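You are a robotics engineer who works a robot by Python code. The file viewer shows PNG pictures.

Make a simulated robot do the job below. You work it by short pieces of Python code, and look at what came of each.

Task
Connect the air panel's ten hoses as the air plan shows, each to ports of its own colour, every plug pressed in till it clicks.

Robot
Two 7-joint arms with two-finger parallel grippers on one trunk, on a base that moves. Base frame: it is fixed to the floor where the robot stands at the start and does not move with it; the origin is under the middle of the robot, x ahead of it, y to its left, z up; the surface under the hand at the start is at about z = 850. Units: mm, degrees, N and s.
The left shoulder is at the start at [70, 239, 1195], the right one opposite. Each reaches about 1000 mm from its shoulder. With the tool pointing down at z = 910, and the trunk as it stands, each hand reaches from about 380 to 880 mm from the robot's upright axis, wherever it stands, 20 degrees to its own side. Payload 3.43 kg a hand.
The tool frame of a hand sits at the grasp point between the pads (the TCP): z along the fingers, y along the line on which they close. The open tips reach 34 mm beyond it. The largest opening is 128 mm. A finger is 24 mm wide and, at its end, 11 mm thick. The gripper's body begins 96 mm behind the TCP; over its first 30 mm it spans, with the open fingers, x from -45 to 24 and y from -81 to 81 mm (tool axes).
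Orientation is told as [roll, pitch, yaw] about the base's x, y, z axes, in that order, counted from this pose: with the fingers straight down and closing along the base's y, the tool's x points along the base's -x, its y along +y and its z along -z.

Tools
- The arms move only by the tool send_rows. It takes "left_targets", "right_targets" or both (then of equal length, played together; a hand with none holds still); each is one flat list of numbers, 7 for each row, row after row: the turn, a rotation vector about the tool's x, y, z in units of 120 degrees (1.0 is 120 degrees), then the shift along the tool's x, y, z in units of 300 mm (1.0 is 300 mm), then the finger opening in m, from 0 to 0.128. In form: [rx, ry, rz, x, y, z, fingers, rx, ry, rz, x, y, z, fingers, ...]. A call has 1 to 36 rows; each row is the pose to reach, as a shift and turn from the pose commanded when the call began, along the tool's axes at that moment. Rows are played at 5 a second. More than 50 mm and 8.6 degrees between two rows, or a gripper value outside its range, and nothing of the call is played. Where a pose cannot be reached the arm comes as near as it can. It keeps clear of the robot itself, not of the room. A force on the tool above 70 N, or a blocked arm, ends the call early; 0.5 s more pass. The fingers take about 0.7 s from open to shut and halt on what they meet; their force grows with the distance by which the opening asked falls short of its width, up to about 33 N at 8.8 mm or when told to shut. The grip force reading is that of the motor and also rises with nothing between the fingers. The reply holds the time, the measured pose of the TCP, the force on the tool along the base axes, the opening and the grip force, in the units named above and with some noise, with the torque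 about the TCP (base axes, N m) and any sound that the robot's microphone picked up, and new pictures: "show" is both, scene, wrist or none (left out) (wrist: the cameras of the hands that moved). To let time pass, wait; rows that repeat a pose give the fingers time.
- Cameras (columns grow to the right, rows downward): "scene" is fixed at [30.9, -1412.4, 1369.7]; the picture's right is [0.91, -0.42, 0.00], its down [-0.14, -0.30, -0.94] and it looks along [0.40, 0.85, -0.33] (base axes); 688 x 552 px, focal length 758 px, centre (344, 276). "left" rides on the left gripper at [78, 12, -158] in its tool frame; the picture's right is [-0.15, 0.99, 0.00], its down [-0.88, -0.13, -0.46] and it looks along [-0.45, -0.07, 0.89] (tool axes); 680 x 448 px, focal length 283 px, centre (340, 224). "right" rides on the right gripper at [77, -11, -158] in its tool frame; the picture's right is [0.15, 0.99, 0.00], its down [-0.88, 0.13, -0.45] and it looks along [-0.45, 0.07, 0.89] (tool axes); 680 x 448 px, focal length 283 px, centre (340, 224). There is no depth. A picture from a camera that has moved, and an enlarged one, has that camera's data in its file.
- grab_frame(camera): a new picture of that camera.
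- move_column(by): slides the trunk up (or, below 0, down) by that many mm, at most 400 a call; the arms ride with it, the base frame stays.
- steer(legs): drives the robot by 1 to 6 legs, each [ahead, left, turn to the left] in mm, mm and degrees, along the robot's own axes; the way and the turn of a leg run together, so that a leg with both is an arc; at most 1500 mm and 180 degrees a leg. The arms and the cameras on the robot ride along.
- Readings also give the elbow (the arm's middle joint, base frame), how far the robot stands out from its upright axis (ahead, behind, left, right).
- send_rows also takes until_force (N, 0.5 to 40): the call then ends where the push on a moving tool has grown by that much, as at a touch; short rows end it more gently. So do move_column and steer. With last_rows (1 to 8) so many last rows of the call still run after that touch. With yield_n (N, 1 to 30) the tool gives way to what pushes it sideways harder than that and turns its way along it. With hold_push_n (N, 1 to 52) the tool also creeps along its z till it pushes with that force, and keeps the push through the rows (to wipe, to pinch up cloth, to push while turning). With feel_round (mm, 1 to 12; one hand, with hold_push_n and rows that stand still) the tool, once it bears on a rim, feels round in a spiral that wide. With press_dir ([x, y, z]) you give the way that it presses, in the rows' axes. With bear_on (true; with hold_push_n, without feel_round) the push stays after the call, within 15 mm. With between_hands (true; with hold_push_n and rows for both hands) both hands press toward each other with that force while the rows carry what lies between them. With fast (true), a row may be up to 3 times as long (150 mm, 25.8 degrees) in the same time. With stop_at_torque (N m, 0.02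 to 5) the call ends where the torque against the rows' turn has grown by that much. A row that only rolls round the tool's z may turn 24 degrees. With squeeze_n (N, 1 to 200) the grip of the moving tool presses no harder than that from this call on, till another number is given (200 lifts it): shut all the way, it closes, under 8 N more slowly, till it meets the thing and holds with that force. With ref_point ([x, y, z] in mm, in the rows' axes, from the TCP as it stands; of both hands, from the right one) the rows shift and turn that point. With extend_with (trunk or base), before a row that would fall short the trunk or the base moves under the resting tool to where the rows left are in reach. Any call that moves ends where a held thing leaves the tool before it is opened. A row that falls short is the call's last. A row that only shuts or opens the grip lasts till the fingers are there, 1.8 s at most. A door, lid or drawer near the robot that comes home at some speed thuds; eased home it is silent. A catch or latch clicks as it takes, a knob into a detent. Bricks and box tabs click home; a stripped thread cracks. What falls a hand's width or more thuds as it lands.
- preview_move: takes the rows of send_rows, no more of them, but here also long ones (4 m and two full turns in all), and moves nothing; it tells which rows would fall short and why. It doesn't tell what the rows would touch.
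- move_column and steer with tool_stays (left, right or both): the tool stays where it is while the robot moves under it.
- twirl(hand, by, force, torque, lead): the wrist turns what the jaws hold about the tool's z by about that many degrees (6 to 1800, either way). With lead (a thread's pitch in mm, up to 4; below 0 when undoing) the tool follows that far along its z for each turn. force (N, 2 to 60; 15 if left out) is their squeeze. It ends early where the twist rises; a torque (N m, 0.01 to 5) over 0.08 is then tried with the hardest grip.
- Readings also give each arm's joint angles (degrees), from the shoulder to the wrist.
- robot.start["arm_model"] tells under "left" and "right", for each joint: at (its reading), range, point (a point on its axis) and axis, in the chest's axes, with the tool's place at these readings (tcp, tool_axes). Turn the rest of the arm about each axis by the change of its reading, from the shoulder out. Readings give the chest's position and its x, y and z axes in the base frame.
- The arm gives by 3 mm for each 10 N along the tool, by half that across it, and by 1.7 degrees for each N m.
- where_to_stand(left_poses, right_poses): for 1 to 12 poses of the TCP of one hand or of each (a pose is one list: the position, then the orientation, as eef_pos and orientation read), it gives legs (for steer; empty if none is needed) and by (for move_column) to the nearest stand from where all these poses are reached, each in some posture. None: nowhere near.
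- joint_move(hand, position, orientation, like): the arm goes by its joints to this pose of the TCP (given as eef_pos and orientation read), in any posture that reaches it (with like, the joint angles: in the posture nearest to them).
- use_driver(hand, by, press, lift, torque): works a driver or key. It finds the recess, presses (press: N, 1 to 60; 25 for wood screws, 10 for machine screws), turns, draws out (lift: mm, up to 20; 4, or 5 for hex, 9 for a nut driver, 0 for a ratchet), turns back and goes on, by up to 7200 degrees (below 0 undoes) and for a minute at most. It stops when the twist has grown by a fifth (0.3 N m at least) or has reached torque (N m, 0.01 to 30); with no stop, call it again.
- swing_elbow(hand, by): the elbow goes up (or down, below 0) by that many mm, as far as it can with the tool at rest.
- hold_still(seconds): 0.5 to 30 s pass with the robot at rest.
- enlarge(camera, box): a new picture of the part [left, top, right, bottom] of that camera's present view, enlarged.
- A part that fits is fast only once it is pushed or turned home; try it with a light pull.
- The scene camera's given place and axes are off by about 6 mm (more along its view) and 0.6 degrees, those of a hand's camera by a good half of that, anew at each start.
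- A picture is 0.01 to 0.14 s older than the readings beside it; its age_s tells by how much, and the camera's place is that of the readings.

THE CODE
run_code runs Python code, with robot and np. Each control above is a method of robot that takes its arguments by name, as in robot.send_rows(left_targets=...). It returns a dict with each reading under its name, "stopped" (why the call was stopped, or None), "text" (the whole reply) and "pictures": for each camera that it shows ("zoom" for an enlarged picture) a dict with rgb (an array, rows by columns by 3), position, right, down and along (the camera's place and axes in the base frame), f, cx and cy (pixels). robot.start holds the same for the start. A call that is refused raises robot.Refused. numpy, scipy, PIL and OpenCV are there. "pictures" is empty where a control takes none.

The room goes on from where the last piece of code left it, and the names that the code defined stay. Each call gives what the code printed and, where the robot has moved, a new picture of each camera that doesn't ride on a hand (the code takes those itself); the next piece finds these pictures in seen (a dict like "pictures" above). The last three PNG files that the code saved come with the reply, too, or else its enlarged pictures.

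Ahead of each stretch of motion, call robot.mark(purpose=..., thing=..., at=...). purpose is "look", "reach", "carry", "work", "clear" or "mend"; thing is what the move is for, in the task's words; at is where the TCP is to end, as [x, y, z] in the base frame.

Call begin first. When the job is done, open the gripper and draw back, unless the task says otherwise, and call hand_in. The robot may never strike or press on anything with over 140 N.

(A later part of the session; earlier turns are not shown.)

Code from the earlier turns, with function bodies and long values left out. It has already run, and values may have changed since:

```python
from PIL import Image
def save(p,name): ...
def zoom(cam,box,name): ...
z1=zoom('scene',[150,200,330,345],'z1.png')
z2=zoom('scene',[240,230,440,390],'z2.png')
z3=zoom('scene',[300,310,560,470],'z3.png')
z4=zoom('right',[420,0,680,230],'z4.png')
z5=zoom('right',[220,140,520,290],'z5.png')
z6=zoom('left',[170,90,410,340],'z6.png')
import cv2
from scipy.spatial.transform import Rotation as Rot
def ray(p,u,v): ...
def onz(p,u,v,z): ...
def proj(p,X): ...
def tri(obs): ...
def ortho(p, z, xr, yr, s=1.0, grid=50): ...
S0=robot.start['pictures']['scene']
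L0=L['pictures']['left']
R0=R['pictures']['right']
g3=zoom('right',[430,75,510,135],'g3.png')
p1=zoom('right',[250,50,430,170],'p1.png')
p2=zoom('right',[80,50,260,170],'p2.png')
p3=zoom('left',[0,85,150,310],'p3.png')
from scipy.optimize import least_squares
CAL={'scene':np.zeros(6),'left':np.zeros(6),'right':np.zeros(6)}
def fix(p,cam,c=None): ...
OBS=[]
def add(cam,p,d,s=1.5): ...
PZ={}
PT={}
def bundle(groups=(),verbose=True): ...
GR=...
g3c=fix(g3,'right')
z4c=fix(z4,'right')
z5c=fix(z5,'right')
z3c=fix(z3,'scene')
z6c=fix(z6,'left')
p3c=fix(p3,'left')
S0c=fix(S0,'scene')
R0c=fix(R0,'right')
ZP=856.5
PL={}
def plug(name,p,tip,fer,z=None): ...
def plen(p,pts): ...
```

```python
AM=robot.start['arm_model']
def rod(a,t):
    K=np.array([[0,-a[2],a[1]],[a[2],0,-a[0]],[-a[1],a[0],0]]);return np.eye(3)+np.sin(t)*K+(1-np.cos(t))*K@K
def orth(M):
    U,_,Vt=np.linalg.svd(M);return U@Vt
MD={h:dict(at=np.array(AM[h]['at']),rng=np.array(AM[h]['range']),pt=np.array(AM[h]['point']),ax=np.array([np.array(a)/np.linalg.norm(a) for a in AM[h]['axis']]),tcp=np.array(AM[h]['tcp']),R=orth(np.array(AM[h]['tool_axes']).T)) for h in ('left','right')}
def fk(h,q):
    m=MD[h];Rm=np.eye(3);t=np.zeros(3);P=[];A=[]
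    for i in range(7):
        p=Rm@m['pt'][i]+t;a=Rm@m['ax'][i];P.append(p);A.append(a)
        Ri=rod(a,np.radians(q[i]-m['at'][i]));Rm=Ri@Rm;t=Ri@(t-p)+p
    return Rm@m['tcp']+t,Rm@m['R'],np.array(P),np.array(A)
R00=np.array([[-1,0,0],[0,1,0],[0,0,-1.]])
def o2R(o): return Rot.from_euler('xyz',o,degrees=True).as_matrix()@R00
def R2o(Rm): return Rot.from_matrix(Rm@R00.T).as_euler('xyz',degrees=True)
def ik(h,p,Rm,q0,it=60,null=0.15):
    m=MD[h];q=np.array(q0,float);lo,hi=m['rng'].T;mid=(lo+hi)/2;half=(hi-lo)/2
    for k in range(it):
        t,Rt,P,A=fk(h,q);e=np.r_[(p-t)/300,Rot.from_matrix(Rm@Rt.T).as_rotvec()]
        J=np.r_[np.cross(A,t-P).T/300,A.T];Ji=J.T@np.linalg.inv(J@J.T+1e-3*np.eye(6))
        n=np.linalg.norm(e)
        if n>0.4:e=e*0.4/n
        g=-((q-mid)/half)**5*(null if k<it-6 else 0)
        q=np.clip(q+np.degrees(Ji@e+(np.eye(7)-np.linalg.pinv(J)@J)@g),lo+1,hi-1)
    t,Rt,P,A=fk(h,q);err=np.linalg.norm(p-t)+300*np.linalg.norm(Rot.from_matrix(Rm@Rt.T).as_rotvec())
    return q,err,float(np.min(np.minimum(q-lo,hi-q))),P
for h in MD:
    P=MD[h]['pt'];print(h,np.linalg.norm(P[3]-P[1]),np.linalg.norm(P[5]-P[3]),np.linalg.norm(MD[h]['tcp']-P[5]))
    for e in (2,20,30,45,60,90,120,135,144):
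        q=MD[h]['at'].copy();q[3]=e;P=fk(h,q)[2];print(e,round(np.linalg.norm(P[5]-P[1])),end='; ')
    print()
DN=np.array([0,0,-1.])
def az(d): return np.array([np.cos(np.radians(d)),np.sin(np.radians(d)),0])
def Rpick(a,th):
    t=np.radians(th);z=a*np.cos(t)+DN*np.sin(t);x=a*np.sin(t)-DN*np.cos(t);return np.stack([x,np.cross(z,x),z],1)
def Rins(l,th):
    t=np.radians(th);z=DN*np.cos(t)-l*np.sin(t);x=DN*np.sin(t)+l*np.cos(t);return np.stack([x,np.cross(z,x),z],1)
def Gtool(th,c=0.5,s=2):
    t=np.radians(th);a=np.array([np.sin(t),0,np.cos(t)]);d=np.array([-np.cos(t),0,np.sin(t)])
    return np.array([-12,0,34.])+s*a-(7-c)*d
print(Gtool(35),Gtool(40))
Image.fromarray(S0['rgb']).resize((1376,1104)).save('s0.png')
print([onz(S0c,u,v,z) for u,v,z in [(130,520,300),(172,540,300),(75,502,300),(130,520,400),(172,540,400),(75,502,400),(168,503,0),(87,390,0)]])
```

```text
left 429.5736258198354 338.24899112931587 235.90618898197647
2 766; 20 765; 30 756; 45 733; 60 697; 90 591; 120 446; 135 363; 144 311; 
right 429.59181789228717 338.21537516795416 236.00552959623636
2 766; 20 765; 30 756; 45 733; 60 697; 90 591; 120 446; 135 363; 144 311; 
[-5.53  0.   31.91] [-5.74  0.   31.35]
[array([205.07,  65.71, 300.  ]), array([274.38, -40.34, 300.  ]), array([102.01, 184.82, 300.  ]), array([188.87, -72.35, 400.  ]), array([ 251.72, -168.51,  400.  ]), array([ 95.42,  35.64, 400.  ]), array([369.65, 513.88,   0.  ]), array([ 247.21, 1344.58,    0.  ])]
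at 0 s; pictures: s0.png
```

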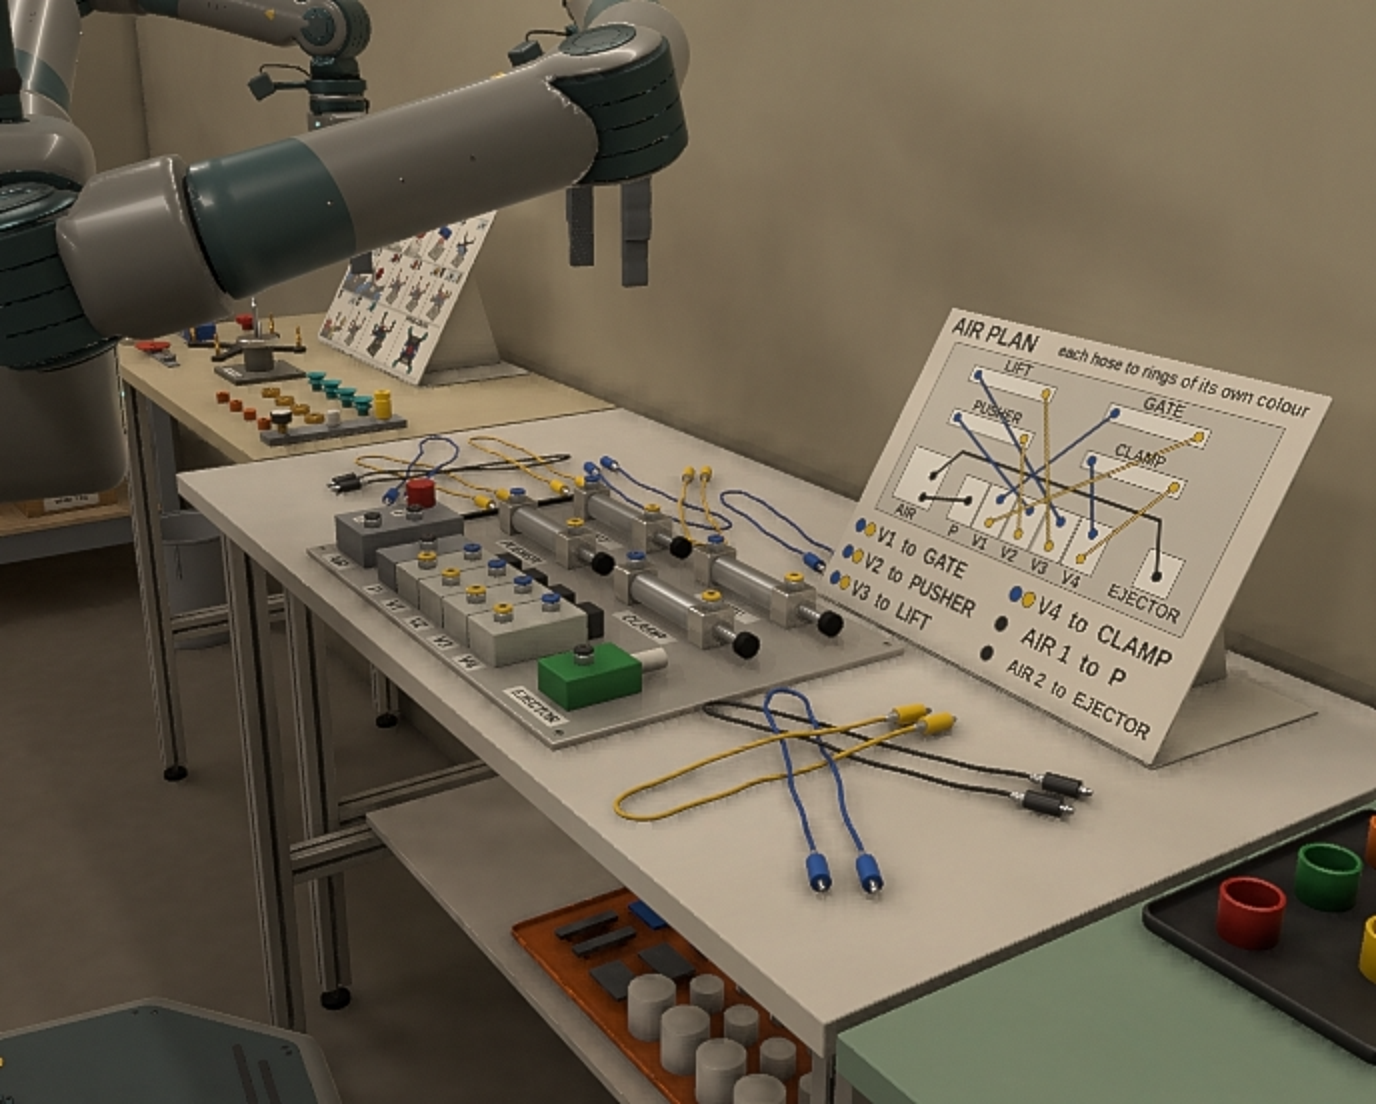

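```python
import time
CH0=np.array(robot.start['chest position']);CR0=orth(np.array(robot.start['chest axes']).T)
rng=np.random.default_rng(0)
SEED={h:[MD[h]['at']]+[MD[h]['rng'][:,0]+rng.uniform(.2,.8,7)*np.diff(MD[h]['rng'])[:,0] for _ in range(5)] for h in MD}
def best(h,p,Rm,dx=0,dy=0,dz=0,hd=0,seeds=None):
    C=rod(np.array([0,0,1.]),np.radians(hd))@CR0;ch=CH0+[dx,dy,dz];out=[]
    for s in (seeds or SEED[h]):
        q,e,m,P=ik(h,C.T@(p-ch),C.T@Rm,s,it=30)
        if e<2: out.append((m,q,P@C.T+ch))
    return max(out,key=lambda o:o[0]) if out else None
t0=time.time()
for n in ['B3a','B3b','Y3a','B2a','Y2a','Y1a','B1b','K1a','Y4a','K2a','B4a']:
    c,a=PL[n];Rm=Rpick(a,38);p=c-Rm@Gtool(38)
    for h in (['left'] if n[:2] in('Y2','Y1','B1','K1') else ['right'] if n[:2] in('Y4','K2','B4') else ['left','right']):
        for dz in (0,120):
            b=best(h,p,Rm,dz=dz)
            print(n,h,dz,None if b is None else (round(b[0]),np.round(b[1]),np.round(b[2][3])))
print(time.time()-t0)
```

```text
B3a left 0 (24, array([ 77.,   1., -93.,  35., -42.,  57., -80.]), array([ 488.,  214., 1100.]))
B3a left 120 None
B3a right 0 None
B3a right 120 None
B3b left 0 None
B3b left 120 None
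B3b right 0 None
B3b right 120 None
Y3a left 0 (19, array([  88.,    5., -117.,   67.,   57.,  -96.,  -51.]), array([ 499.,  248., 1167.]))
Y3a left 120 (24, array([  73.,    2., -110.,   53.,   42.,  -91.,  -54.]), array([ 477.,  224., 1177.]))
Y3a right 0 (32, array([  73.,    9.,  -88.,   68., -104.,   31.,   -2.]), array([ 481., -274., 1074.]))
Y3a right 120 (27, array([ 63.,   4., -85.,  54., -98.,  25., -20.]), array([ 452., -238., 1119.]))
B2a left 0 (9, array([  91.,    9., -121.,   73.,   75., -106.,  -29.]), array([ 498.,  280., 1186.]))
B2a left 120 (10, array([  75.,    7., -113.,   60.,   60., -105.,  -33.]), array([ 480.,  263., 1190.]))
B2a right 0 (27, array([ 70.,   4., -82.,  65., -78.,  43., -42.]), array([ 476., -237., 1054.]))
B2a right 120 (22, array([ 67.,  -1., -98.,  50., -53.,  34., -67.]), array([ 464., -201., 1147.]))
Y2a left 0 (51, array([ 73.,  56., -91.,  93., -50.,  46., -72.]), array([ 325.,  576., 1115.]))
Y2a left 120 (59, array([ 60.,  50., -88.,  82., -48.,  44., -85.]), array([ 330.,  548., 1167.]))
Y1a left 0 (25, array([ 19.,  45., -19., 119., -95.,  71., -38.]), array([198., 536., 912.]))
Y1a left 120 (36, array([ 10.,  38., -19., 108., -99.,  68., -53.]), array([159., 498., 983.]))
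B1b left 0 (36, array([ 67.,  59., -83.,  97., -51.,  79., -96.]), array([ 297.,  592., 1101.]))
B1b left 120 (39, array([  56.,   54.,  -84.,   87.,  -55.,   76., -107.]), array([ 305.,  566., 1162.]))
K1a left 0 (3, array([  73.,   49.,  -91.,   96.,  -63.,  112., -127.]), array([ 361.,  543., 1104.]))
K1a left 120 (12, array([  66.,   44.,  -98.,   85.,  -70.,  103., -137.]), array([ 371.,  514., 1177.]))
Y4a right 0 (31, array([  60.,   78.,  -83.,  113.,   23.,  -40., -108.]), array([ 174., -652., 1139.]))
Y4a right 120 (42, array([  33.,   70.,  -65.,  102.,    8.,  -35., -103.]), array([ 179., -630., 1175.]))
K2a right 0 (35, array([ 63.,  63., -78.,  92.,  24., -80., -83.]), array([ 274., -605., 1099.]))
K2a right 120 (45, array([ 56.,  57., -83.,  81.,  18., -70., -75.]), array([ 290., -579., 1171.]))
B4a right 0 (6, array([  30.,   13.,   24.,   94.,  -58., -109., -122.]), array([ 302., -350.,  851.]))
B4a right 120 (8, array([  21.,   19.,   14.,   83.,  -42., -107., -100.]), array([ 244., -387.,  951.]))
3.520409107208252
at 0 s; pictures: none, as the robot has not moved
```

```python
t0=time.time()
for dz in (0,100):
  for h in MD:
    print(h,dz,'   '+' '.join('%9d'%d for d in range(-180,180,30)))
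    for n in ['A1','P','V1y','V4y','V4b','EJ','PUb','LIb','LIy','CLb','GAb','GAy']:
        row=[]
        for d in range(-180,180,30):
            Rm=Rins(az(d),38);p=PT[n]+[0,0,14]-Rm@Gtool(38);b=best(h,p,Rm,dz=dz,seeds=SEED[h][:4])
            row.append('        -' if b is None else '%3d(%4d)'%(b[0],b[1][6]))
        print('%9s'%n,' '.join(row))
print(time.time()-t0)
```

```text
left 0         -180      -150      -120       -90       -60       -30         0        30        60        90       120       150
       A1         -         -         -         -         -  25(  58)  36(  76)  26(  98)  12( 119)         -         -         -
        P         -         -         -         -         -  19(  52)  29(  72)  29(  92)   8(  93)   7(  15)         -         -
      V1y         -         -         -         -         -  12(  53)  23(  73)  27(  92)   7(  79)   8(  16)         -         -
      V4y         -         -         -         -         -         -   1(  69)  11(  88)   7(  72)  27(  25)         -         -
      V4b         -         -         -         -         -         -         -  12(  86)  10(  82)  29(  17)         -         -
       EJ         -         -         -         -         -         -         -         -   1( 101)  15(  15)         -         -
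      PUb         -         -         -         -         -  13(  31)  21(  53)  35(  76)  27(  99)         -  11(  42)         -
      LIb         -         -         -         -         -   3(  13)         -  25(  65)  32(  90)   7( 105)  27(  11)   8(-158)
      LIy   1(-153)         -         -         -         -         -         -  22(  65)  28(  92)   3(  94)  27(  40)         -
      CLb         -         -         -         -         -         -         -  15(  77)  18(  94)  37(  -7)         -         -
      GAb         -         -         -         -         -         -         -         -  21(  93)   5( 100)  33(  17)         -
      GAy         -         -         -         -         -         -         -         -         -  17( -31)   4(  22)         -
right 0         -180      -150      -120       -90       -60       -30         0        30        60        90       120       150
       A1         -         -         -         -         -         -  34(  76)  22(  56)  13(  38)   6(  23)   2(  11)   2(   0)
        P         -         -         -         -         -         -  35(  70)  24(  51)  20(  33)  16(  20)  13(   9)   4(  -1)
      V1y         -         -         -         -         -         -  34(  70)  25(  51)  22(  36)  21(  23)  10(  14)         -
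      V4y         -         -         -   4( -19)         -         -  23(  56)  19(  40)  18(  27)  10(  16)         -         -
      V4b         -         -         -   1( -10)         -         -  21(  51)  17(  34)  17(  20)  18(   8)   3(  -4)         -
       EJ         -         -   9(-132)  16( -15)  13( -27)   4( -45)  16(  42)  13(  26)  13(  13)  11(   1)         -         -
      PUb  18( -52)  11(-111)  15(-153)         -         -         -  19(  56)   8(  31)   6(  10)   5(  -4)   7( -16)  13( -29)
      LIb  27( -64)  26(-110)  26(-145)         -         -         -         -         -         -   1( -23)   7( -31)  16( -44)
      LIy  22( -80)  20(-136)   7(-164)         -         -         -   3(  32)         -   6(  -8)  13( -19)  19( -29)  25( -45)
      CLb   3( -89)   6(-146)         -         -         -         -  15(  42)  11(  21)  13(   5)  17(  -6)  19( -19)  10( -43)
      GAb  18( -97)  21(-142)         -         -         -   3(   3)   2(  24)   2(   3)  11( -11)  15( -21)  20( -33)  24( -54)
      GAy  21(-117)  18(-153)         -         -   7(  14)         -         -   3( -54)  10( -18)  16( -28)  20( -43)  25( -70)
left 100         -180      -150      -120       -90       -60       -30         0        30        60        90       120       150
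       A1         -   2(-142)         -         -         -  27(  57)  32(  73)  27(  94)         -   4(  12)         -         -
        P   3(-148)         -         -         -         -  18(  50)  28(  69)  24(  88)   2(  77)  13(   5)         -         -
      V1y   5(-146)         -         -         -         -  11(  52)  21(  71)  21(  87)   3(  64)  14(   4)         -         -
      V4y         -         -         -         -         -         -         -   9(  85)   4(  64)  25(   2)         -   2(-150)
      V4b         -         -         -         -         -         -         -  10(  83)   6(  76)  25(  -7)         -         -
       EJ         -         -         -         -         -         -         -         -         -  14(   0)         -         -
      PUb         -   3(-141)         -         -         -  16(  30)  25(  49)  33(  72)  23(  93)         -  16(  31)         -
      LIb         -   6(-137)         -         -         -   6(   8)  12(  31)  29(  59)  30(  84)   4(  93)  32(   5)         -
      LIy   1(-147)         -         -         -         -         -         -  19(  58)  27(  86)   1(  84)  39(   8)   2( -16)
      CLb   1(-136)         -         -         -         -         -         -  12(  71)  16(  90)  36( -12)         -         -
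      GAb   1(-138)         -         -         -         -         -         -         -  19(  88)   2(  90)         -         -
      GAy         -         -         -         -         -         -         -         -         -  15( -38)         -         -
right 100         -180      -150      -120       -90       -60       -30         0        30        60        90       120       150
       A1   3(  15)         -         -   6(-157)         -         -  33(  76)  22(  56)  13(  39)   6(  25)   2(  13)   2(   1)
        P         -         -         -   4(-167)         -         -  35(  69)  26(  50)  21(  34)  15(  22)  12(  11)  10(   0)
      V1y         -         -         -   2(-169)         -         -  34(  68)  27(  51)  22(  37)  20(  26)  15(  16)   2(   3)
      V4y         -         -   5(  -9)   7( -20)   1( -30)         -  28(  54)  22(  39)  19(  28)  16(  19)   2(   3)         -
      V4b         -         -         -   4( -12)   1( -22)         -  25(  49)  20(  33)  18(  21)  18(  11)   9(  -3)         -
       EJ         -   6(-135)  16(  -5)  18( -16)  14( -28)   5( -43)  21(  39)  18(  25)  16(  14)  14(   3)   4(  24)         -
      PUb  23( -49)  11( -91)  21(-149)   2(-125)         -         -  21(  53)  10(  28)   5(   9)   5(  -3)   7( -14)  13( -28)
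      LIb  26( -63)  18( -95)  29(-142)         -         -         -         -         -         -         -   6( -31)  16( -44)
      LIy  18( -73)  19(-115)  12(-159)         -         -         -         -         -   7( -10)  15( -18)  20( -28)  25( -43)
      CLb   9(   1)  12(-155)         -         -         -         -  19(  39)  15(  20)  17(   6)  18(  -4)  19( -16)  16( -39)
      GAb  15(   1)  26(-144)         -         -   4(  15)   6(   6)   3(  14)   5(  -1)  13( -13)  17( -20)  21( -31)  26( -52)
      GAy  17(-103)  24(-147)         -  15(  23)  11(  16)         -         -   9( -43)  14( -18)  19( -27)  23( -41)  21( -67)
62.936652183532715
at 0 s; pictures: none, as the robot has not moved
```

```python
def rodv(a,t):
    K=np.array([[0,-a[2],a[1]],[a[2],0,-a[0]],[-a[1],a[0],0]]);t=np.asarray(t)[...,None,None];return np.eye(3)+np.sin(t)*K+(1-np.cos(t))*(K@K)
def sp1(w,u,v):
    u=u-(u@w)[...,None]*w;v=v-(v@w)[...,None]*w
    return np.arctan2(np.cross(u,v)@w,(u*v).sum(-1))
def dec3(a1,a2,a3,Rm):
    v=Rm@a3;c=a1@a2;al=(c*(a2@a3)-v@a1)/(c*c-1);be=(c*(v@a1)-a2@a3)/(c*c-1);n=np.cross(a1,a2)
    g=np.sqrt(np.maximum(0,(1-al**2-be**2-2*al*be*c)/(n@n)));out=[]
    for s in (1,-1):
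        z=al[:,None]*a1+be[:,None]*a2+s*g[:,None]*n
        t2=sp1(a2,np.broadcast_to(a3,z.shape),z);t1=sp1(a1,z,v)
        R3=np.swapaxes(rodv(a1,t1)@rodv(a2,t2),1,2)@Rm;t3=sp1(a3,np.broadcast_to(a2,z.shape),R3@a2)
        out.append(np.stack([t1,t2,t3],1))
    return out
for h,m in MD.items():
    qs=np.arange(14,144.1,0.5);S=m['pt'][1];m['q4s']=qs
    m['d4']=np.array([np.linalg.norm(rod(m['ax'][3],np.radians(q-m['at'][3]))@(m['pt'][5]-m['pt'][3])+m['pt'][3]-S) for q in qs])
PSI=np.radians(np.arange(0,360,5))
def allik(h,p,Rm,stand):
    ch,C=stand;m=MD[h];p=C.T@(p-ch);Rl=C.T@Rm;S=m['pt'][1]
    W=p+Rl@m['R'].T@(m['pt'][5]-m['tcp']);d=np.linalg.norm(W-S)
    if d>m['d4'][0] or d<m['d4'][-1]: return np.zeros((0,7)),np.zeros((0,3)),np.zeros(0)
    q4=np.interp(-d,-m['d4'],m['q4s']);R4=rod(m['ax'][3],np.radians(q4-m['at'][3]))
    w=R4@(m['pt'][5]-m['pt'][3])+m['pt'][3]-S;w/=np.linalg.norm(w);u=(W-S)/d
    n=np.cross(w,u);Ra=rod(n/np.linalg.norm(n),np.arccos(np.clip(w@u,-1,1)))
    Rs=rodv(u,PSI)@Ra;Rw=np.swapaxes(Rs@R4,1,2)@Rl@m['R'].T;E=(Rs@(m['pt'][3]-S)+S)@C.T+ch
    Q=[];EE=[]
    for A in dec3(*m['ax'][:3],Rs):
        for B in dec3(*m['ax'][4:],Rw):
            q=np.degrees(np.c_[A,np.zeros(len(A)),B])+m['at'];q[:,3]=q4;Q.append((q+180)%360-180);EE.append(E)
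    Q=np.vstack(Q);EE=np.vstack(EE);mg=np.minimum(Q-m['rng'][:,0],m['rng'][:,1]-Q).min(1);k=mg>0
    return Q[k],EE[k],mg[k]
def stand(dx,dy,dz,hd): return (CH0+[dx,dy,dz],rod(np.array([0,0,1.]),np.radians(hd))@CR0)
def best2(h,p,Rm,st,zmin=1040):
    Q,E,mg=allik(h,p,Rm,st)
    k=E[:,2]>zmin
    if not k.any(): return None
    i=np.argmax(np.where(k,mg,-1));return mg[i],Q[i],E[i]
def show(st,th=38):
    for n in ['B3a','B3b','Y3a','Y3b','B2a','Y2a','Y1a','B1b','K1a','Y4a','K2a','B4a']:
        c,a=PL[n];Rm=Rpick(a,th);p=c-Rm@Gtool(th)
        for h in (['left'] if n[:2] in('Y2','Y1','B1','K1','B3') else ['right'] if n[:2] in('Y4','K2','B4') else ['left','right']):
            b=best2(h,p,Rm,st);print(n,h,None if b is None else (round(b[0]),np.round(b[1]),np.round(b[2])))
    for h in MD:
        print('%9s'%h,' '.join('%9d'%d for d in range(-180,180,30)))
        for n in ['A1','P','V1y','V4y','V4b','EJ','PUb','LIb','LIy','CLb','GAb','GAy']:
            row=[]
            for d in range(-180,180,30):
                Rm=Rins(az(d),th);p=PT[n]+[0,0,14]-Rm@Gtool(th);b=best2(h,p,Rm,st)
                row.append('        -' if b is None else '%3d(%4d)'%(b[0],b[1][6]))
            print('%9s'%n,' '.join(row))
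t0=time.time();show(stand(50,-110,50,8));print(time.time()-t0)
```

```text
B3a left (29, array([ 72.,   6., -90.,  47., 131., -57.,  99.]), array([ 488.,  209., 1111.]))
B3b left (20, array([ 72.,  -3., -88.,  25., 134., -68.,  89.]), array([ 496.,  136., 1116.]))
Y3a left (24, array([  87.,    8., -123.,   76.,   52.,  -90.,  -47.]), array([ 505.,  226., 1205.]))
Y3a right (31, array([  69.,    8.,  -90.,   72., -129.,   31.,   25.]), array([ 553., -311., 1089.]))
Y3b left (25, array([  86.,    6., -122.,   70.,   53.,  -88.,  -50.]), array([ 507.,  210., 1200.]))
Y3b right (31, array([  69.,    8.,  -89.,   68., -124.,   30.,   18.]), array([ 553., -309., 1090.]))
B2a left (16, array([  90.,   11., -127.,   80., -110.,   99.,  153.]), array([ 500.,  252., 1222.]))
B2a right (26, array([ 69.,   3., -90.,  67., -88.,  31., -27.]), array([ 548., -271., 1090.]))
Y2a left (58, array([ 65.,  54., -85.,  84., -48.,  57., -86.]), array([ 291.,  496., 1130.]))
Y1a left (34, array([ 27.,  60., -42., 110., 104., -56., 120.]), array([ 162.,  510., 1047.]))
B1b left (36, array([  79.,   57., -109.,   88.,  -43.,   79., -117.]), array([ 292.,  509., 1186.]))
K1a left (18, array([  90.,   44., -127.,   90.,  -60.,   97., -149.]), array([ 369.,  459., 1226.]))
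Y4a right (15, array([ 24.,  80., -60., 129.,   2., -57., -89.]), array([ 267., -742., 1157.]))
K2a right (27, array([  78.,   68., -111.,  111.,   26.,  -88.,  -55.]), array([ 385., -695., 1194.]))
B4a right (13, array([ 93., -10., 133., 113.,  12.,  12., 103.]), array([ 569., -229., 1247.]))
     left      -180      -150      -120       -90       -60       -30         0        30        60        90       120       150
       A1         -         -   5(-155)  15(  33)  22(-137)  29(-125)  28(-102)  22( -93)  11( -64)         -         -         -
        P         -   4(   1)   6(  14)  10(-153)  16(-140)  24(  55)  35(  73)  30( -75)  17( -59)   3(  16)         -         -
      V1y         -   0(   0)   1(-165)   5(-151)  11(-136)  19(  61)  31( -98)  30( -69)  16( -47)   2(  35)         -         -
      V4y         -         -         -         -         -         -  11( -96)  23( -68)  31( -29)  16(  55)   8(  98)  10( -76)
      V4b   2( -51)         -         -         -         -         -  10(-103)  22( -75)  32( -38)  22(  40)  13(  92)  13(  92)
       EJ         -         -         -         -         -         -         -   8( -75)  18( -34)  21(  13)  15(  56)   4(  85)
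      PUb         -   7( 154)  22(  -6)  21(   3)  21(  13)  22(  27)  27(-133)  35(  71)  42( -76)  26( -39)  11(  33)   0(  88)
      LIb  12( 113)  20( 139)  22( -23)  21( -11)  17(  -2)  16(  11)  18(  30)  28(  56)  42(  88)  44( -50)  27(  -8)  15(  78)
      LIy  22( 120)  21( -42)  14( 153)   9( -15)   6(  -4)   5(   8)  12(  31)  28(  62)  44(  97)  46( -38)  29(   6)  20(  90)
      CLb  17( -61)   6( 142)   0( 157)         -         -         -  10(  56)  24( -93)  36( -59)  35( -17)  22(  71)  18( 108)
      GAb  22( 103)  11( 126)   2( 141)         -         -         -         -  13(-112)  30( -76)  40( -31)  37(  13)  31(  57)
      GAy   7(  91)         -         -         -         -         -         -         -  12( -78)  24( -28)  25(  27)  18(  65)
    right      -180      -150      -120       -90       -60       -30         0        30        60        90       120       150
       A1         -         -         -         -  11(  -4)  27( -53)  31( -81)  19(-106)   9(-126)   1(-145)         -         -
        P   1( 167)         -         -         -  11( -21)  25( -62)  37( -93)  27(-115)  17(-132)  10(-147)   6(-160)   4(   5)
      V1y         -         -         -         -   6( -25)  19( -63)  29( -87)  33(-113)  23(-129)  14(-142)   8(-154)   5(-164)
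      V4y         -         -         -         -   8( -58)  18( -82)  23( -99)  23(-122)  19(-135)  10(-145)         -         -
      V4b         -         -         -   3( -23)  16( -61)  26( -85)  31(-110)  27(-128)  24(-142)  17(-152)   4(-156)         -
       EJ         -         -         -   9( -51)  19( -77)  26( -96)  28(-118)  25(-133)  17(-144)   6(-151)         -         -
      PUb  14( 137)  15( 104)  14(  69)  24(  17)  40( -40)  37( -76)  23(-109)  10(-137)   3(-159)   1(   3)   3(  -9)   7( 155)
      LIb  20( 122)  27(  91)  28(  53)  40(  -3)  42( -56)  29( -91)  11(-130)         -         -         -   3( 152)  10( 140)
      LIy  21( 131)  15(  85)  21(  42)  35( -18)  52( 114)  37(  77)  22(-133)  13(  20)  12(   3)  13(  -7)  16( -18)  22( -30)
      CLb         -         -   5(  36)  19( -23)  34( -64)  40(  82)  29(-123)  23(-143)  21(  19)  20(   8)  22(  -1)  10( 160)
      GAb  12( 108)  11(  73)  20(  22)  35( -35)  49( 102)  34(  68)  21(-137)  16(  18)  17(   4)  19(  -6)  21( -16)  23( 148)
      GAy   9(  94)  12(  53)  25(  -5)  42( -54)  41(  87)  28(  57)  19(-148)  16(  13)  17(   0)  19(  -9)  19( -21)  16( 140)
1.408398151397705
at 0 s; pictures: none, as the robot has not moved
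```

```python
def score(st,verbose=False):
    out={}
    def pk(n,h,c,a,th):
        Rm=Rpick(a,th);b=best2(h,c-Rm@Gtool(th),Rm,st);out[n]=-1 if b is None else round(b[0])
    for n in ['B3b','Y3b','B2b','B2a','Y2a','Y1a','B1b','K1a']: pk(n,'left',*PL[n],42)
    for n in ['Y4a','K2a','B4a']: pk(n,'right',*PL[n],42)
    pk('dragL','left',np.array([520,280,857.]),az(80),42);pk('dragR','right',np.array([560,-640,857.]),az(-90),42)
    for h,ns,ds in (('left',['A1','A2','P','V1y','V1b','V3y','V3b','PUb','LIb','GAb','GAy'],(0,30,60,90)),('right',['V4y','V4b','EJ','CLb','CLy','A2'],(0,-30,-60))):
        for n in ns:
            v=[-1]
            for d in ds:
                Rm=Rins(az(d),42);b=best2(h,PT[n]+[0,0,14]-Rm@Gtool(42),Rm,st)
                if b is not None:v.append(round(b[0]))
            out[h[0]+n]=max(v)
    return out
res=[]
for dx in (20,50,80):
  for dy in (-60,-120,-180):
    for dz in (0,60,120):
      for hd in (0,8):
        o=score(stand(dx,dy,dz,hd));v=np.array(list(o.values()));res.append((np.sort(v)[:4].mean(),dx,dy,dz,hd,sorted(o.items(),key=lambda t:t[1])[:5]))
for r_ in sorted(res,key=lambda t:-t[0])[:14]:print(r_)
print([r_ for r_ in res if r_[3]==0 and r_[0]>15])
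h4=zoom('right',[285,165,435,265],'h4.png')
h5=zoom('scene',[385,245,445,300],'h5.png')
```

```text
(np.float64(17.5), 50, -180, 120, 0, [('dragL', 15), ('B4a', 17), ('dragR', 17), ('B2a', 21), ('B2b', 22)])
(np.float64(17.25), 50, -120, 120, 0, [('dragL', 13), ('B4a', 17), ('dragR', 19), ('B2b', 20), ('B2a', 20)])
(np.float64(17.0), 50, -60, 120, 0, [('dragL', 12), ('B2a', 18), ('B2b', 19), ('B4a', 19), ('dragR', 21)])
(np.float64(16.25), 20, -60, 60, 0, [('dragL', 14), ('B4a', 15), ('B2b', 18), ('B2a', 18), ('B3b', 19)])
(np.float64(16.25), 80, -60, 120, 0, [('dragL', 11), ('B2a', 17), ('B2b', 18), ('B4a', 19), ('dragR', 19)])
(np.float64(16.0), 20, -120, 60, 0, [('B4a', 14), ('dragL', 14), ('dragR', 17), ('B2b', 19), ('B2a', 20)])
(np.float64(15.75), 80, -60, 120, 8, [('dragL', 12), ('B3b', 15), ('B2a', 18), ('B4a', 18), ('B2b', 19)])
(np.float64(15.75), 80, -120, 120, 8, [('dragL', 12), ('B4a', 16), ('dragR', 17), ('Y4a', 18), ('B2b', 20)])
(np.float64(15.5), 50, -60, 0, 8, [('Y4a', 15), ('dragL', 15), ('dragR', 15), ('B3b', 17), ('B2b', 17)])
(np.float64(15.5), 50, -60, 60, 0, [('dragL', 13), ('B4a', 14), ('B2b', 17), ('B2a', 18), ('dragR', 19)])
(np.float64(15.5), 80, -60, 60, 8, [('dragL', 12), ('Y4a', 16), ('dragR', 16), ('B2b', 18), ('B2a', 18)])
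(np.float64(15.25), 80, -180, 120, 0, [('dragL', 12), ('B4a', 15), ('dragR', 15), ('Y4a', 19), ('B2a', 20)])
(np.float64(15.0), 20, -180, 60, 0, [('dragL', 12), ('B4a', 14), ('dragR', 15), ('K1a', 19), ('B2b', 21)])
(np.float64(15.0), 50, -120, 60, 0, [('B4a', 13), ('dragL', 13), ('dragR', 16), ('B2b', 18), ('B2a', 19)])
[(np.float64(15.5), 50, -60, 0, 8, [('Y4a', 15), ('dragL', 15), ('dragR', 15), ('B3b', 17), ('B2b', 17)])]
at 0 s; pictures: h4.png, h5.png
```

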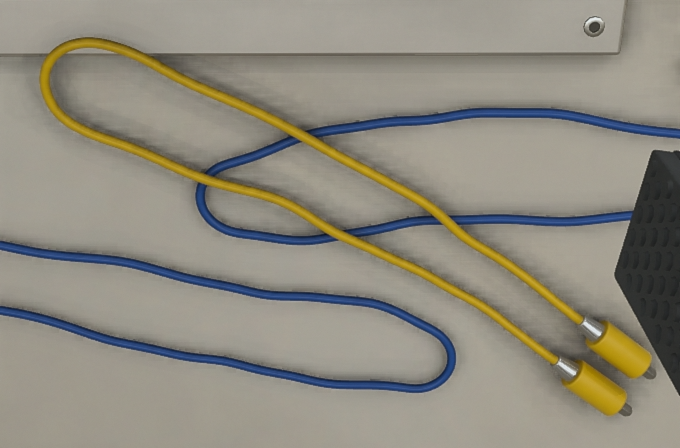

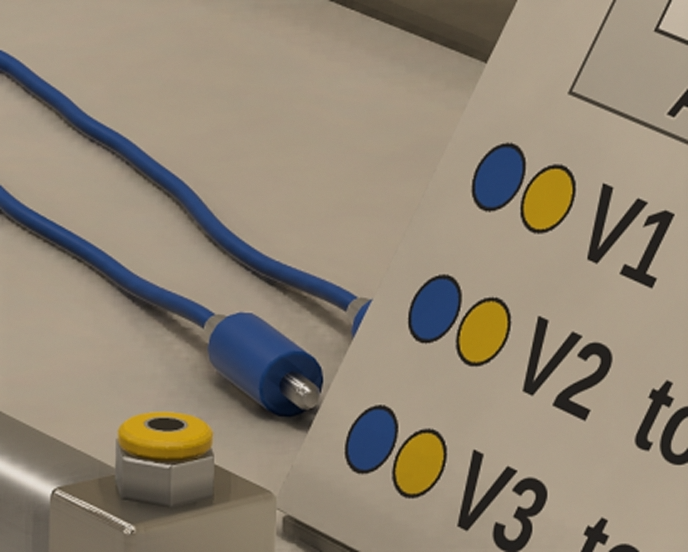

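```python
from scipy.ndimage import gaussian_filter1d
from scipy.spatial.transform import Slerp
ST=dict(robot.start);LOG=[]
def upd(r):
    for k,v in r.items():
        if k not in('pictures',): ST[k]=v
    return r
def pose(h): return np.array(ST[h+'_eef_pos'],float),o2R(ST[h+'_orientation'])
def curstand(): return np.array(ST['chest position'],float),orth(np.array(ST['chest axes']).T)
def ang(A,B): return np.degrees(Rot.from_matrix(A.T@B).magnitude())
def K(p,Rm,o=None,v=42,w=8.0): return dict(p=np.array(p,float),R=Rm,o=o,v=v,w=w)
def mkpath(h,keys,sig=0.7,start=None,n=None):
    p0,R0_,o0=(*pose(h),OPEN[h]) if start is None else start
    P=[p0];Rs=[R0_];O=[o0];T=[0]
    for k in keys:
        o=O[-1] if k['o'] is None else k['o']
        T.append(T[-1]+max(np.linalg.norm(k['p']-P[-1])/k['v'],ang(Rs[-1],k['R'])/k['w'],0.05));P.append(k['p']);Rs.append(k['R']);O.append(o)
    T=np.array(T);pad=2.0*sig;N=int(np.ceil(T[-1]+1.6*pad)) if n is None else n
    sc=T[-1]/(N-1.6*pad);dt=0.05;tt=np.arange(-8,N+8+dt/2,dt);u=np.clip((tt-0.6*pad)*sc,0,T[-1])
    X=np.stack([np.interp(u,T,np.array(P)[:,i]) for i in range(3)]+[np.interp(u,T,O)],1)
    Q=Slerp(T,Rot.from_matrix(np.array(Rs)))(u).as_quat()
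    for i in range(1,len(Q)):
        if Q[i]@Q[i-1]<0:Q[i]=-Q[i]
    X=gaussian_filter1d(X,sig/dt,axis=0,mode='nearest');Q=gaussian_filter1d(Q,sig/dt,axis=0,mode='nearest')
    ii=[int(round((j+8)/dt)) for j in range(1,N+1)]
    out=[(X[i,:3],Rot.from_quat(Q[i]).as_matrix(),X[i,3]) for i in ii];out[-1]=(P[-1],Rs[-1],O[-1])
    return out
OPEN={'left':128.,'right':128.}
def torows(path,p0,R0_):
    rows=[]
    for p,Rm,o in path: rows+=list(np.degrees(Rot.from_matrix(R0_.T@Rm).as_rotvec())/120)+list(R0_.T@(p-p0)/300)+[float(np.clip(o,0,128))/1000]
    return [float(x) for x in rows]
def brief(r,hs=('left','right')):
    print('t',r['time'],'stopped:',r['stopped'])
    for h in hs: print(' ',h,r[h+'_eef_pos'],r[h+'_orientation'],'F',r[h+'_force'],'T',r[h+'_wrist_torque'],'open',r[h+'_opening'],'grip',r[h+'_grip_force'],'q',r[h+'_joint angles'],'elb',r[h+'_elbow'])
    std=('left_','right_','time','trunk travel','robot x','stands out','chest ')
    ex=[l for l in r['text'].split('\n') if not l.startswith(std)]
    if ex: print('  |',' | '.join(ex))
def preview(paths):
    n=max(len(p) for p in paths.values());idx=np.unique(np.round(np.linspace(0,n-1,min(n,36))).astype(int))
    return robot.preview_move(**{h+'_targets':torows([p[i] for i in idx],*pose(h)) for h,p in paths.items()})['text']
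def run(paths,quiet=False,**kw):
    n=max(len(p) for p in paths.values());base={h:pose(h) for h in paths};k=int(np.ceil(n/36));step=int(np.ceil(n/k))
    for i in range(0,n,step):
        r=upd(robot.send_rows(**{h+'_targets':torows(p[i:i+step],*base[h]) for h,p in paths.items()},**kw))
        for h,p in paths.items(): base[h]=p[min(i+step,n)-1][:2];OPEN[h]=p[min(i+step,n)-1][2]
        if r['stopped']: break
    if not quiet: brief(r,list(paths))
    return r
def track(h,path,q=None,st=None):
    ch,C=curstand() if st is None else st;q=np.array(ST[h+'_joint angles']) if q is None else q;out=[]
    for p,Rm,o in path:
        q,e,m,P=ik(h,C.T@(p-ch),C.T@Rm,q,it=12,null=0.1);out.append((q,e,m,P@C.T+ch))
    return out
def shot(cam):
    return fix(robot.grab_frame(camera=cam)['pictures'][cam],cam)
print(score(stand(50,-110,100,0)))
robot.mark(purpose='reach',thing='air panel and hoses',at=[488,304,1227])
r=upd(robot.move_column(by=100));brief(r)
r=upd(robot.steer(legs=[[50,-110,0]]));brief(r);print(r['robot x, y, heading'],r['chest position'])
L1=robot.grab_frame(camera='left')['pictures']['left'];R1=robot.grab_frame(camera='right')['pictures']['right']
save(L1,'l.png');save(R1,'r.png')
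```

```text
{'B3b': 33, 'Y3b': 27, 'B2b': 19, 'B2a': 19, 'Y2a': 56, 'Y1a': 32, 'B1b': 41, 'K1a': 23, 'Y4a': 24, 'K2a': 33, 'B4a': 16, 'dragL': 12, 'dragR': 19, 'lA1': 29, 'lA2': 34, 'lP': 35, 'lV1y': 39, 'lV1b': 38, 'lV3y': 40, 'lV3b': 39, 'lPUb': 41, 'lLIb': 46, 'lGAb': 49, 'lGAy': 36, 'rV4y': 33, 'rV4b': 39, 'rEJ': 37, 'rCLb': 47, 'rCLy': 46, 'rA2': 34}
t 1.9 stopped: None
  left [438.2, 413.8, 1226.8] [-0.1, 0.1, 0.0] F [-0.2, 0.2, -0.7] T [0.03, -0.03, 0.0] open 128.1 grip 0.0 q [-12.2, 123.3, 19.0, 121.7, -59.8, 76.9, -142.6] elb [153.0, 590.7, 1525.9]
  right [599.1, -11.9, 1266.8] [-0.1, 0.1, -0.2] F [0.2, -0.1, 0.7] T [0.02, -0.02, -0.02] open 128.0 grip 0.0 q [105.6, 14.5, -79.9, 85.7, -75.6, 104.7, -105.6] elb [475.8, -315.6, 1412.8]
t 4.0 stopped: None
  left [486.9, 304.7, 1226.6] [-0.1, 0.1, -0.1] F [-0.2, 0.0, -0.5] T [-0.01, -0.02, 0.0] open 128.1 grip 0.0 q [-12.1, 123.2, 19.0, 121.7, -59.8, 76.9, -142.6] elb [200.7, 480.6, 1525.2]
  right [647.6, -121.3, 1268.5] [-0.1, 0.1, -0.3] F [-0.2, 0.2, 0.6] T [-0.01, 0.01, 0.0] open 128.0 grip 0.1 q [105.7, 14.5, -79.9, 85.7, -75.6, 104.7, -105.5] elb [525.9, -427.7, 1413.5]
[49.7, -108.2, -0.2] [53.3, -107.4, 1292.0]
at 4 s; pictures: scene, l.png, r.png
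```

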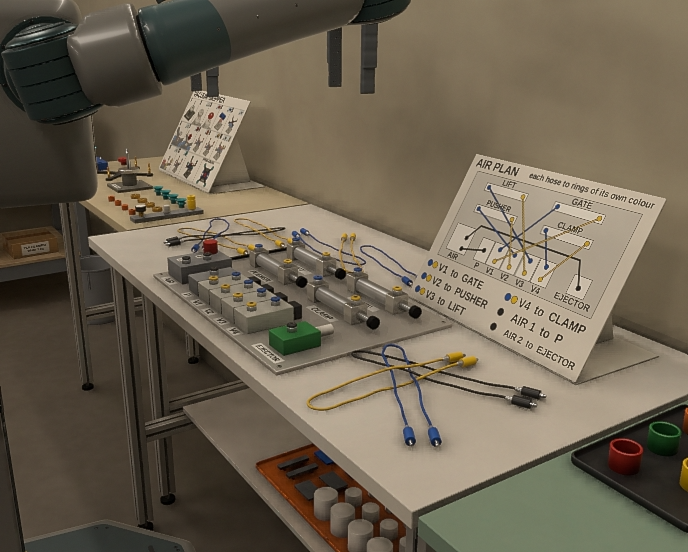

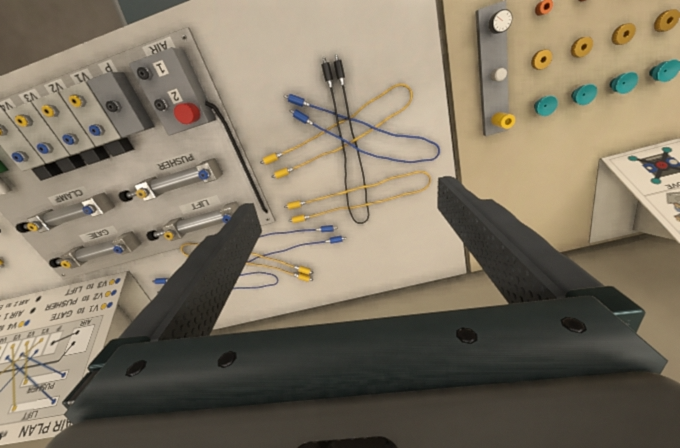

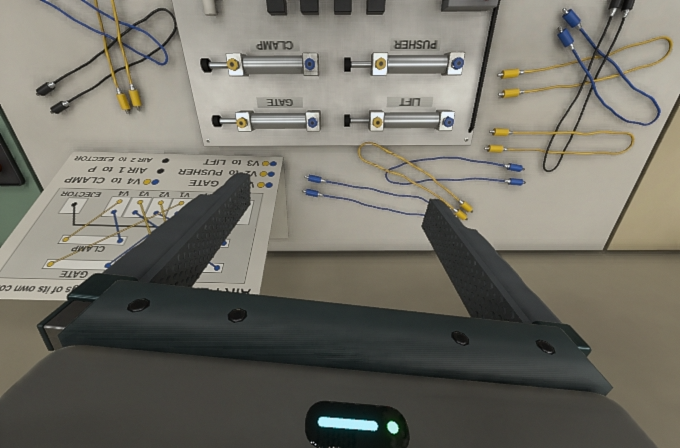

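```python
from scipy.optimize import minimize
from scipy.ndimage import map_coordinates
SZ={'scene':(688,552),'left':(680,448),'right':(680,448)}
def zoomat(cam,full,X,mag=6):
    W,H=SZ[cam];u,v=proj(full,X);w,h=W/mag,H/mag
    l=float(np.clip(u-w/2,0,W-w));t=float(np.clip(v-h/2,0,H-h))
    return robot.enlarge(camera=cam,box=[int(l),int(t),int(np.ceil(l+w)),int(np.ceil(t+h))])['pictures']['zoom']
def samp(p,X,img=None):
    uv=proj(p,X);img=p['rgb'].astype(np.float32) if img is None else img
    sh=uv.shape[:-1];uv=uv.reshape(-1,2)
    return np.stack([map_coordinates(img[...,c],[uv[:,1]-0.5,uv[:,0]-0.5],order=1,mode='nearest') for c in range(3)],-1).reshape(*sh,3)
RR=np.arange(0.8,5.6,0.3);AA=np.radians(np.arange(0,360,10));DISK=np.stack([RR[:,None]*np.cos(AA),RR[:,None]*np.sin(AA),0*RR[:,None]*AA],-1)
def ringfit(p,X,span=4):
    img=p['rgb'].astype(np.float32)
    def cost(d):
        s=samp(p,X+[d[0],d[1],0]+DISK,img);return s.var(1).mean()/(s.reshape(-1,3).var(0).mean()+20)
    g=[(cost((a,b)),a,b) for a in np.arange(-span,span+.1,1) for b in np.arange(-span,span+.1,1)]
    c,a,b=min(g);s=minimize(cost,[a,b],method='Nelder-Mead',options=dict(xatol=.02,fatol=1e-4,initial_simplex=[[a,b],[a+.5,b],[a,b+.5]]))
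    return X+[s.x[0],s.x[1],0],s.fun
PORTS=['A1','A2','P','V1y','V2y','V3y','V4y','V1b','V2b','V3b','V4b','EJ','PUb','PUy','LIb','LIy','CLb','CLy','GAb','GAy']
def crop(p,X,mm=14,n=110,mark=None):
    u,v=proj(p,X);s=mm*p['f']/((X-p['position'])@p['along']);M=np.array([[2*s/n,0,u-s-0.5],[0,2*s/n,v-s-0.5]])
    im=cv2.warpAffine(p['rgb'],M,(n,n),flags=cv2.WARP_INVERSE_MAP|cv2.INTER_LINEAR);cv2.drawMarker(im,(n//2,n//2),(255,0,0),cv2.MARKER_CROSS,8,1);return im
def sheet(ims,cols,name):
    h,w=ims[0].shape[:2];ims=list(ims)+[np.zeros((h,w,3),np.uint8)]*((-len(ims))%cols)
    Image.fromarray(np.vstack([np.hstack(ims[i:i+cols]) for i in range(0,len(ims),cols)])).save(name)
def survey(cam,names,span=4):
    full=shot(cam);W,H=SZ[cam];out=[];ims=[]
    for n in names:
        u,v=proj(full,PT[n])
        if not(5<u<W-5 and 5<v<H-5) or (PT[n]-full['position'])@full['along']<0: continue
        z=zoomat(cam,full,PT[n]);zc=fix(z,cam);X,c=ringfit(zc,PT[n],span);im=crop(zc,X)
        cv2.putText(im,'%s %.2f'%(n,c),(2,12),0,0.4,(0,255,0),1);ims.append(im);out.append((n,z,proj(zc,X),c,X-PT[n]))
    return out,ims
SV={};ims=[]
for cam in ('scene','left','right'):
    SV[cam],im=survey(cam,PORTS);ims+=im
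    print(cam,[(o[0],np.round(o[4][:2],1).tolist()) for o in SV[cam]])
sheet(ims,10,'sv.png')
```

```text
scene [('A1', [0.5, 2.0]), ('A2', [0.7, 2.3]), ('P', [1.1, 3.4]), ('V1y', [0.8, 2.1]), ('V2y', [0.5, 2.3]), ('V3y', [0.7, 1.1]), ('V4y', [0.6, 1.5]), ('V1b', [0.9, 2.6]), ('V2b', [1.0, 2.7]), ('V3b', [0.6, 1.9]), ('V4b', [0.4, 1.2]), ('EJ', [0.2, 0.3]), ('PUb', [0.9, 2.4]), ('PUy', [0.8, 1.8]), ('LIb', [1.4, 2.4]), ('LIy', [0.9, 2.1]), ('CLb', [0.9, 1.7]), ('CLy', [0.8, 1.3]), ('GAb', [1.2, 1.6]), ('GAy', [1.3, 1.5])]
left [('A1', [0.2, 1.3]), ('A2', [0.4, 1.6]), ('P', [0.0, -0.4]), ('V1y', [-0.3, -1.3]), ('V2y', [-0.6, -1.0]), ('V3y', [-0.5, -2.1]), ('V1b', [-0.1, -0.6]), ('V2b', [-0.1, -0.4]), ('V3b', [-0.4, -1.2]), ('V4b', [-0.7, -1.7]), ('PUb', [0.3, 0.3]), ('PUy', [0.2, 0.2]), ('LIb', [0.7, 0.4]), ('LIy', [0.1, 0.5]), ('CLb', [0.2, 0.4]), ('CLy', [0.1, 0.4]), ('GAb', [0.3, 0.6]), ('GAy', [0.3, 0.9])]
right [('PUb', [-1.0, -0.6]), ('PUy', [-0.8, -0.4]), ('LIb', [-0.8, -0.5]), ('LIy', [-1.0, -0.1]), ('CLb', [-0.6, 0.1]), ('CLy', [-0.4, 0.4]), ('GAb', [-0.5, 0.1]), ('GAy', [-0.2, 0.5])]
at 4 s; pictures: sv.png
```

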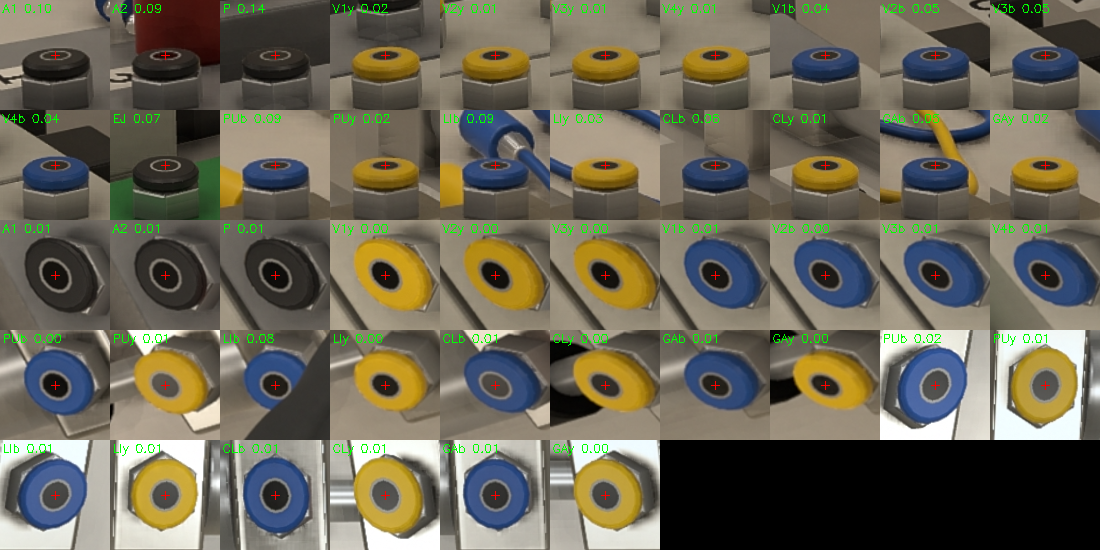

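```python
OBS=[o for o in OBS if not(o[1]=='scene' and o[0] in PORTS)]
def addsv(cam,sv,s=0.6,maxc=0.16):
    for n,z,uv,c,d in sv:
        if c<maxc: add(cam,z,{n:tuple(uv)},s+8*c)
for cam in SV: addsv(cam,SV[cam])
def bundle(verbose=True):
    names=sorted({o[0] for o in OBS});idx={n:i for i,n in enumerate(names)};cams=['scene','left','right']
    key=lambda o:(o[1],)+tuple(np.round(o[2]['position'],1))
    views=sorted({key(o) for o in OBS});vi=np.array([views.index(key(o)) for o in OBS]);ci=np.array([cams.index(o[1]) for o in OBS]);pi=np.array([idx[o[0]] for o in OBS])
    M=np.array([orth(np.stack([o[2]['right'],o[2]['down'],o[2]['along']],1)) for o in OBS]);C0=np.array([o[2]['position'] for o in OBS])
    F=np.array([[o[2]['f'],o[2]['cx'],o[2]['cy'],o[3],o[4],o[5]] for o in OBS]);nv=len(views)
    sg=np.array([[6,6,12,.6,.6,.6],[3,3,4,.35,.35,.35],[3,3,4,.35,.35,.35]]);sv=np.array([.3,.3,.3,.04,.04,.04])
    X0=[PT[n] if n in PT else tri([(fix(o[2],o[1]),o[3],o[4]) for o in OBS if o[0]==n])[0] for n in names]
    def res(x):
        C=x[:18].reshape(3,6);V=x[18:18+6*nv].reshape(nv,6);X=x[18+6*nv:].reshape(-1,3);c=C[ci]+V[vi]
        Y=np.einsum('nji,nj->ni',M,X[pi]-C0)-c[:,:3];Y=Rot.from_rotvec(np.radians(c[:,3:])).inv().apply(Y)
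        r=[((F[:,1:3]+F[:,:1]*Y[:,:2]/Y[:,2:]-F[:,3:5])/F[:,5:]).ravel(),(C/sg).ravel(),(V/sv).ravel()]
        for g in GR:
            z=np.array([X[idx[n],2] for n in g if n in idx]);r.append((z-z.mean())/0.1)
        r.append(np.array([(X[idx[n],2]-z)/s for n,(z,s) in PZ.items() if n in idx]))
        return np.concatenate(r)
    s=least_squares(res,np.r_[np.concatenate([CAL[c] for c in cams]),np.zeros(6*nv),np.ravel(X0)],loss='soft_l1',f_scale=2,x_scale='jac')
    for i,c in enumerate(cams): CAL[c]=s.x[6*i:6*i+6]
    X=s.x[18+6*nv:].reshape(-1,3)
    for n in names: PT[n]=X[idx[n]]
    if verbose:
        print(CAL);print('views',np.round(s.x[18:18+6*nv].reshape(nv,6),2));r=s.fun[:2*len(OBS)].reshape(-1,2)
        for n in names:
            if n in PORTS: print(n,PT[n],[round(float(np.linalg.norm(r[i])*o[5]),1) for i,o in enumerate(OBS) if o[0]==n])
bundle()
fullR=shot('right');fullL=shot('left')
q1=fix(zoomat('right',fullR,np.array([780,-158,857.])),'right');save(q1,'q1.png')
q2=fix(zoomat('left',fullL,np.array([780,-158,857.])),'left');save(q2,'q2.png')
```

```text
{'scene': array([ 0.35, -3.17,  2.16,  0.21,  0.27, -0.3 ]), 'left': array([-1.97, -1.78,  3.21,  0.01,  0.07, -0.14]), 'right': array([ 1.28,  1.76, -2.18, -0.27, -0.05,  0.37])}
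views [[ 0.05  0.07  0.02 -0.01  0.01 -0.01]
 [-0.07 -0.09 -0.    0.01 -0.01  0.01]
 [-0.02 -0.12  0.06  0.01  0.01 -0.02]
 [ 0.03  0.14 -0.07 -0.02 -0.01  0.03]
 [ 0.   -0.01  0.    0.    0.   -0.  ]]
A1 [359.95  24.41 907.06] [0.8, 0.1, 0.0]
A2 [404.58  30.83 907.07] [1.6, 0.1, 0.1]
CLb [ 556.7  -182.59  903.82] [0.2, 0.1, 0.1, 0.1]
CLy [ 574.45 -306.45  903.82] [0.8, 0.1, 0.2, 0.3]
EJ [ 437.74 -352.95  895.  ] [0.0]
GAb [ 645.9  -169.76  903.81] [0.3, 0.0, 0.2, 0.1]
GAy [ 663.67 -293.65  903.8 ] [1.1, 0.1, 0.1, 0.1]
LIb [611.81  68.19 903.82] [0.7, 0.6, 0.2, 0.1, 0.1]
LIy [629.58 -55.76 903.82] [0.6, 0.7, 0.2, 0.0, 0.1]
P [395.76 -48.95 901.92] [2.2, 0.4, 0.1]
PUb [522.58  55.35 903.81] [1.3, 2.0, 0.3, 0.1, 0.3]
PUy [540.35 -68.6  903.83] [1.0, 0.6, 0.2, 0.1, 0.1]
V1b [425.63 -94.7  901.91] [0.1, 0.0]
V1y [ 379.98 -101.3   901.92] [0.1, 0.0]
V2b [ 433.01 -146.25  901.91] [0.1, 0.0]
V2y [ 387.38 -152.87  901.92] [0.1, 0.0]
V3b [ 440.42 -197.81  901.91] [0.1, 0.0]
V3y [ 394.78 -204.43  901.92] [0.1, 0.0]
V4b [ 447.81 -249.35  901.91] [0.2, 0.0]
V4y [ 402.2  -255.95  901.91] [0.0]
at 4 s; pictures: q1.png, q2.png
```

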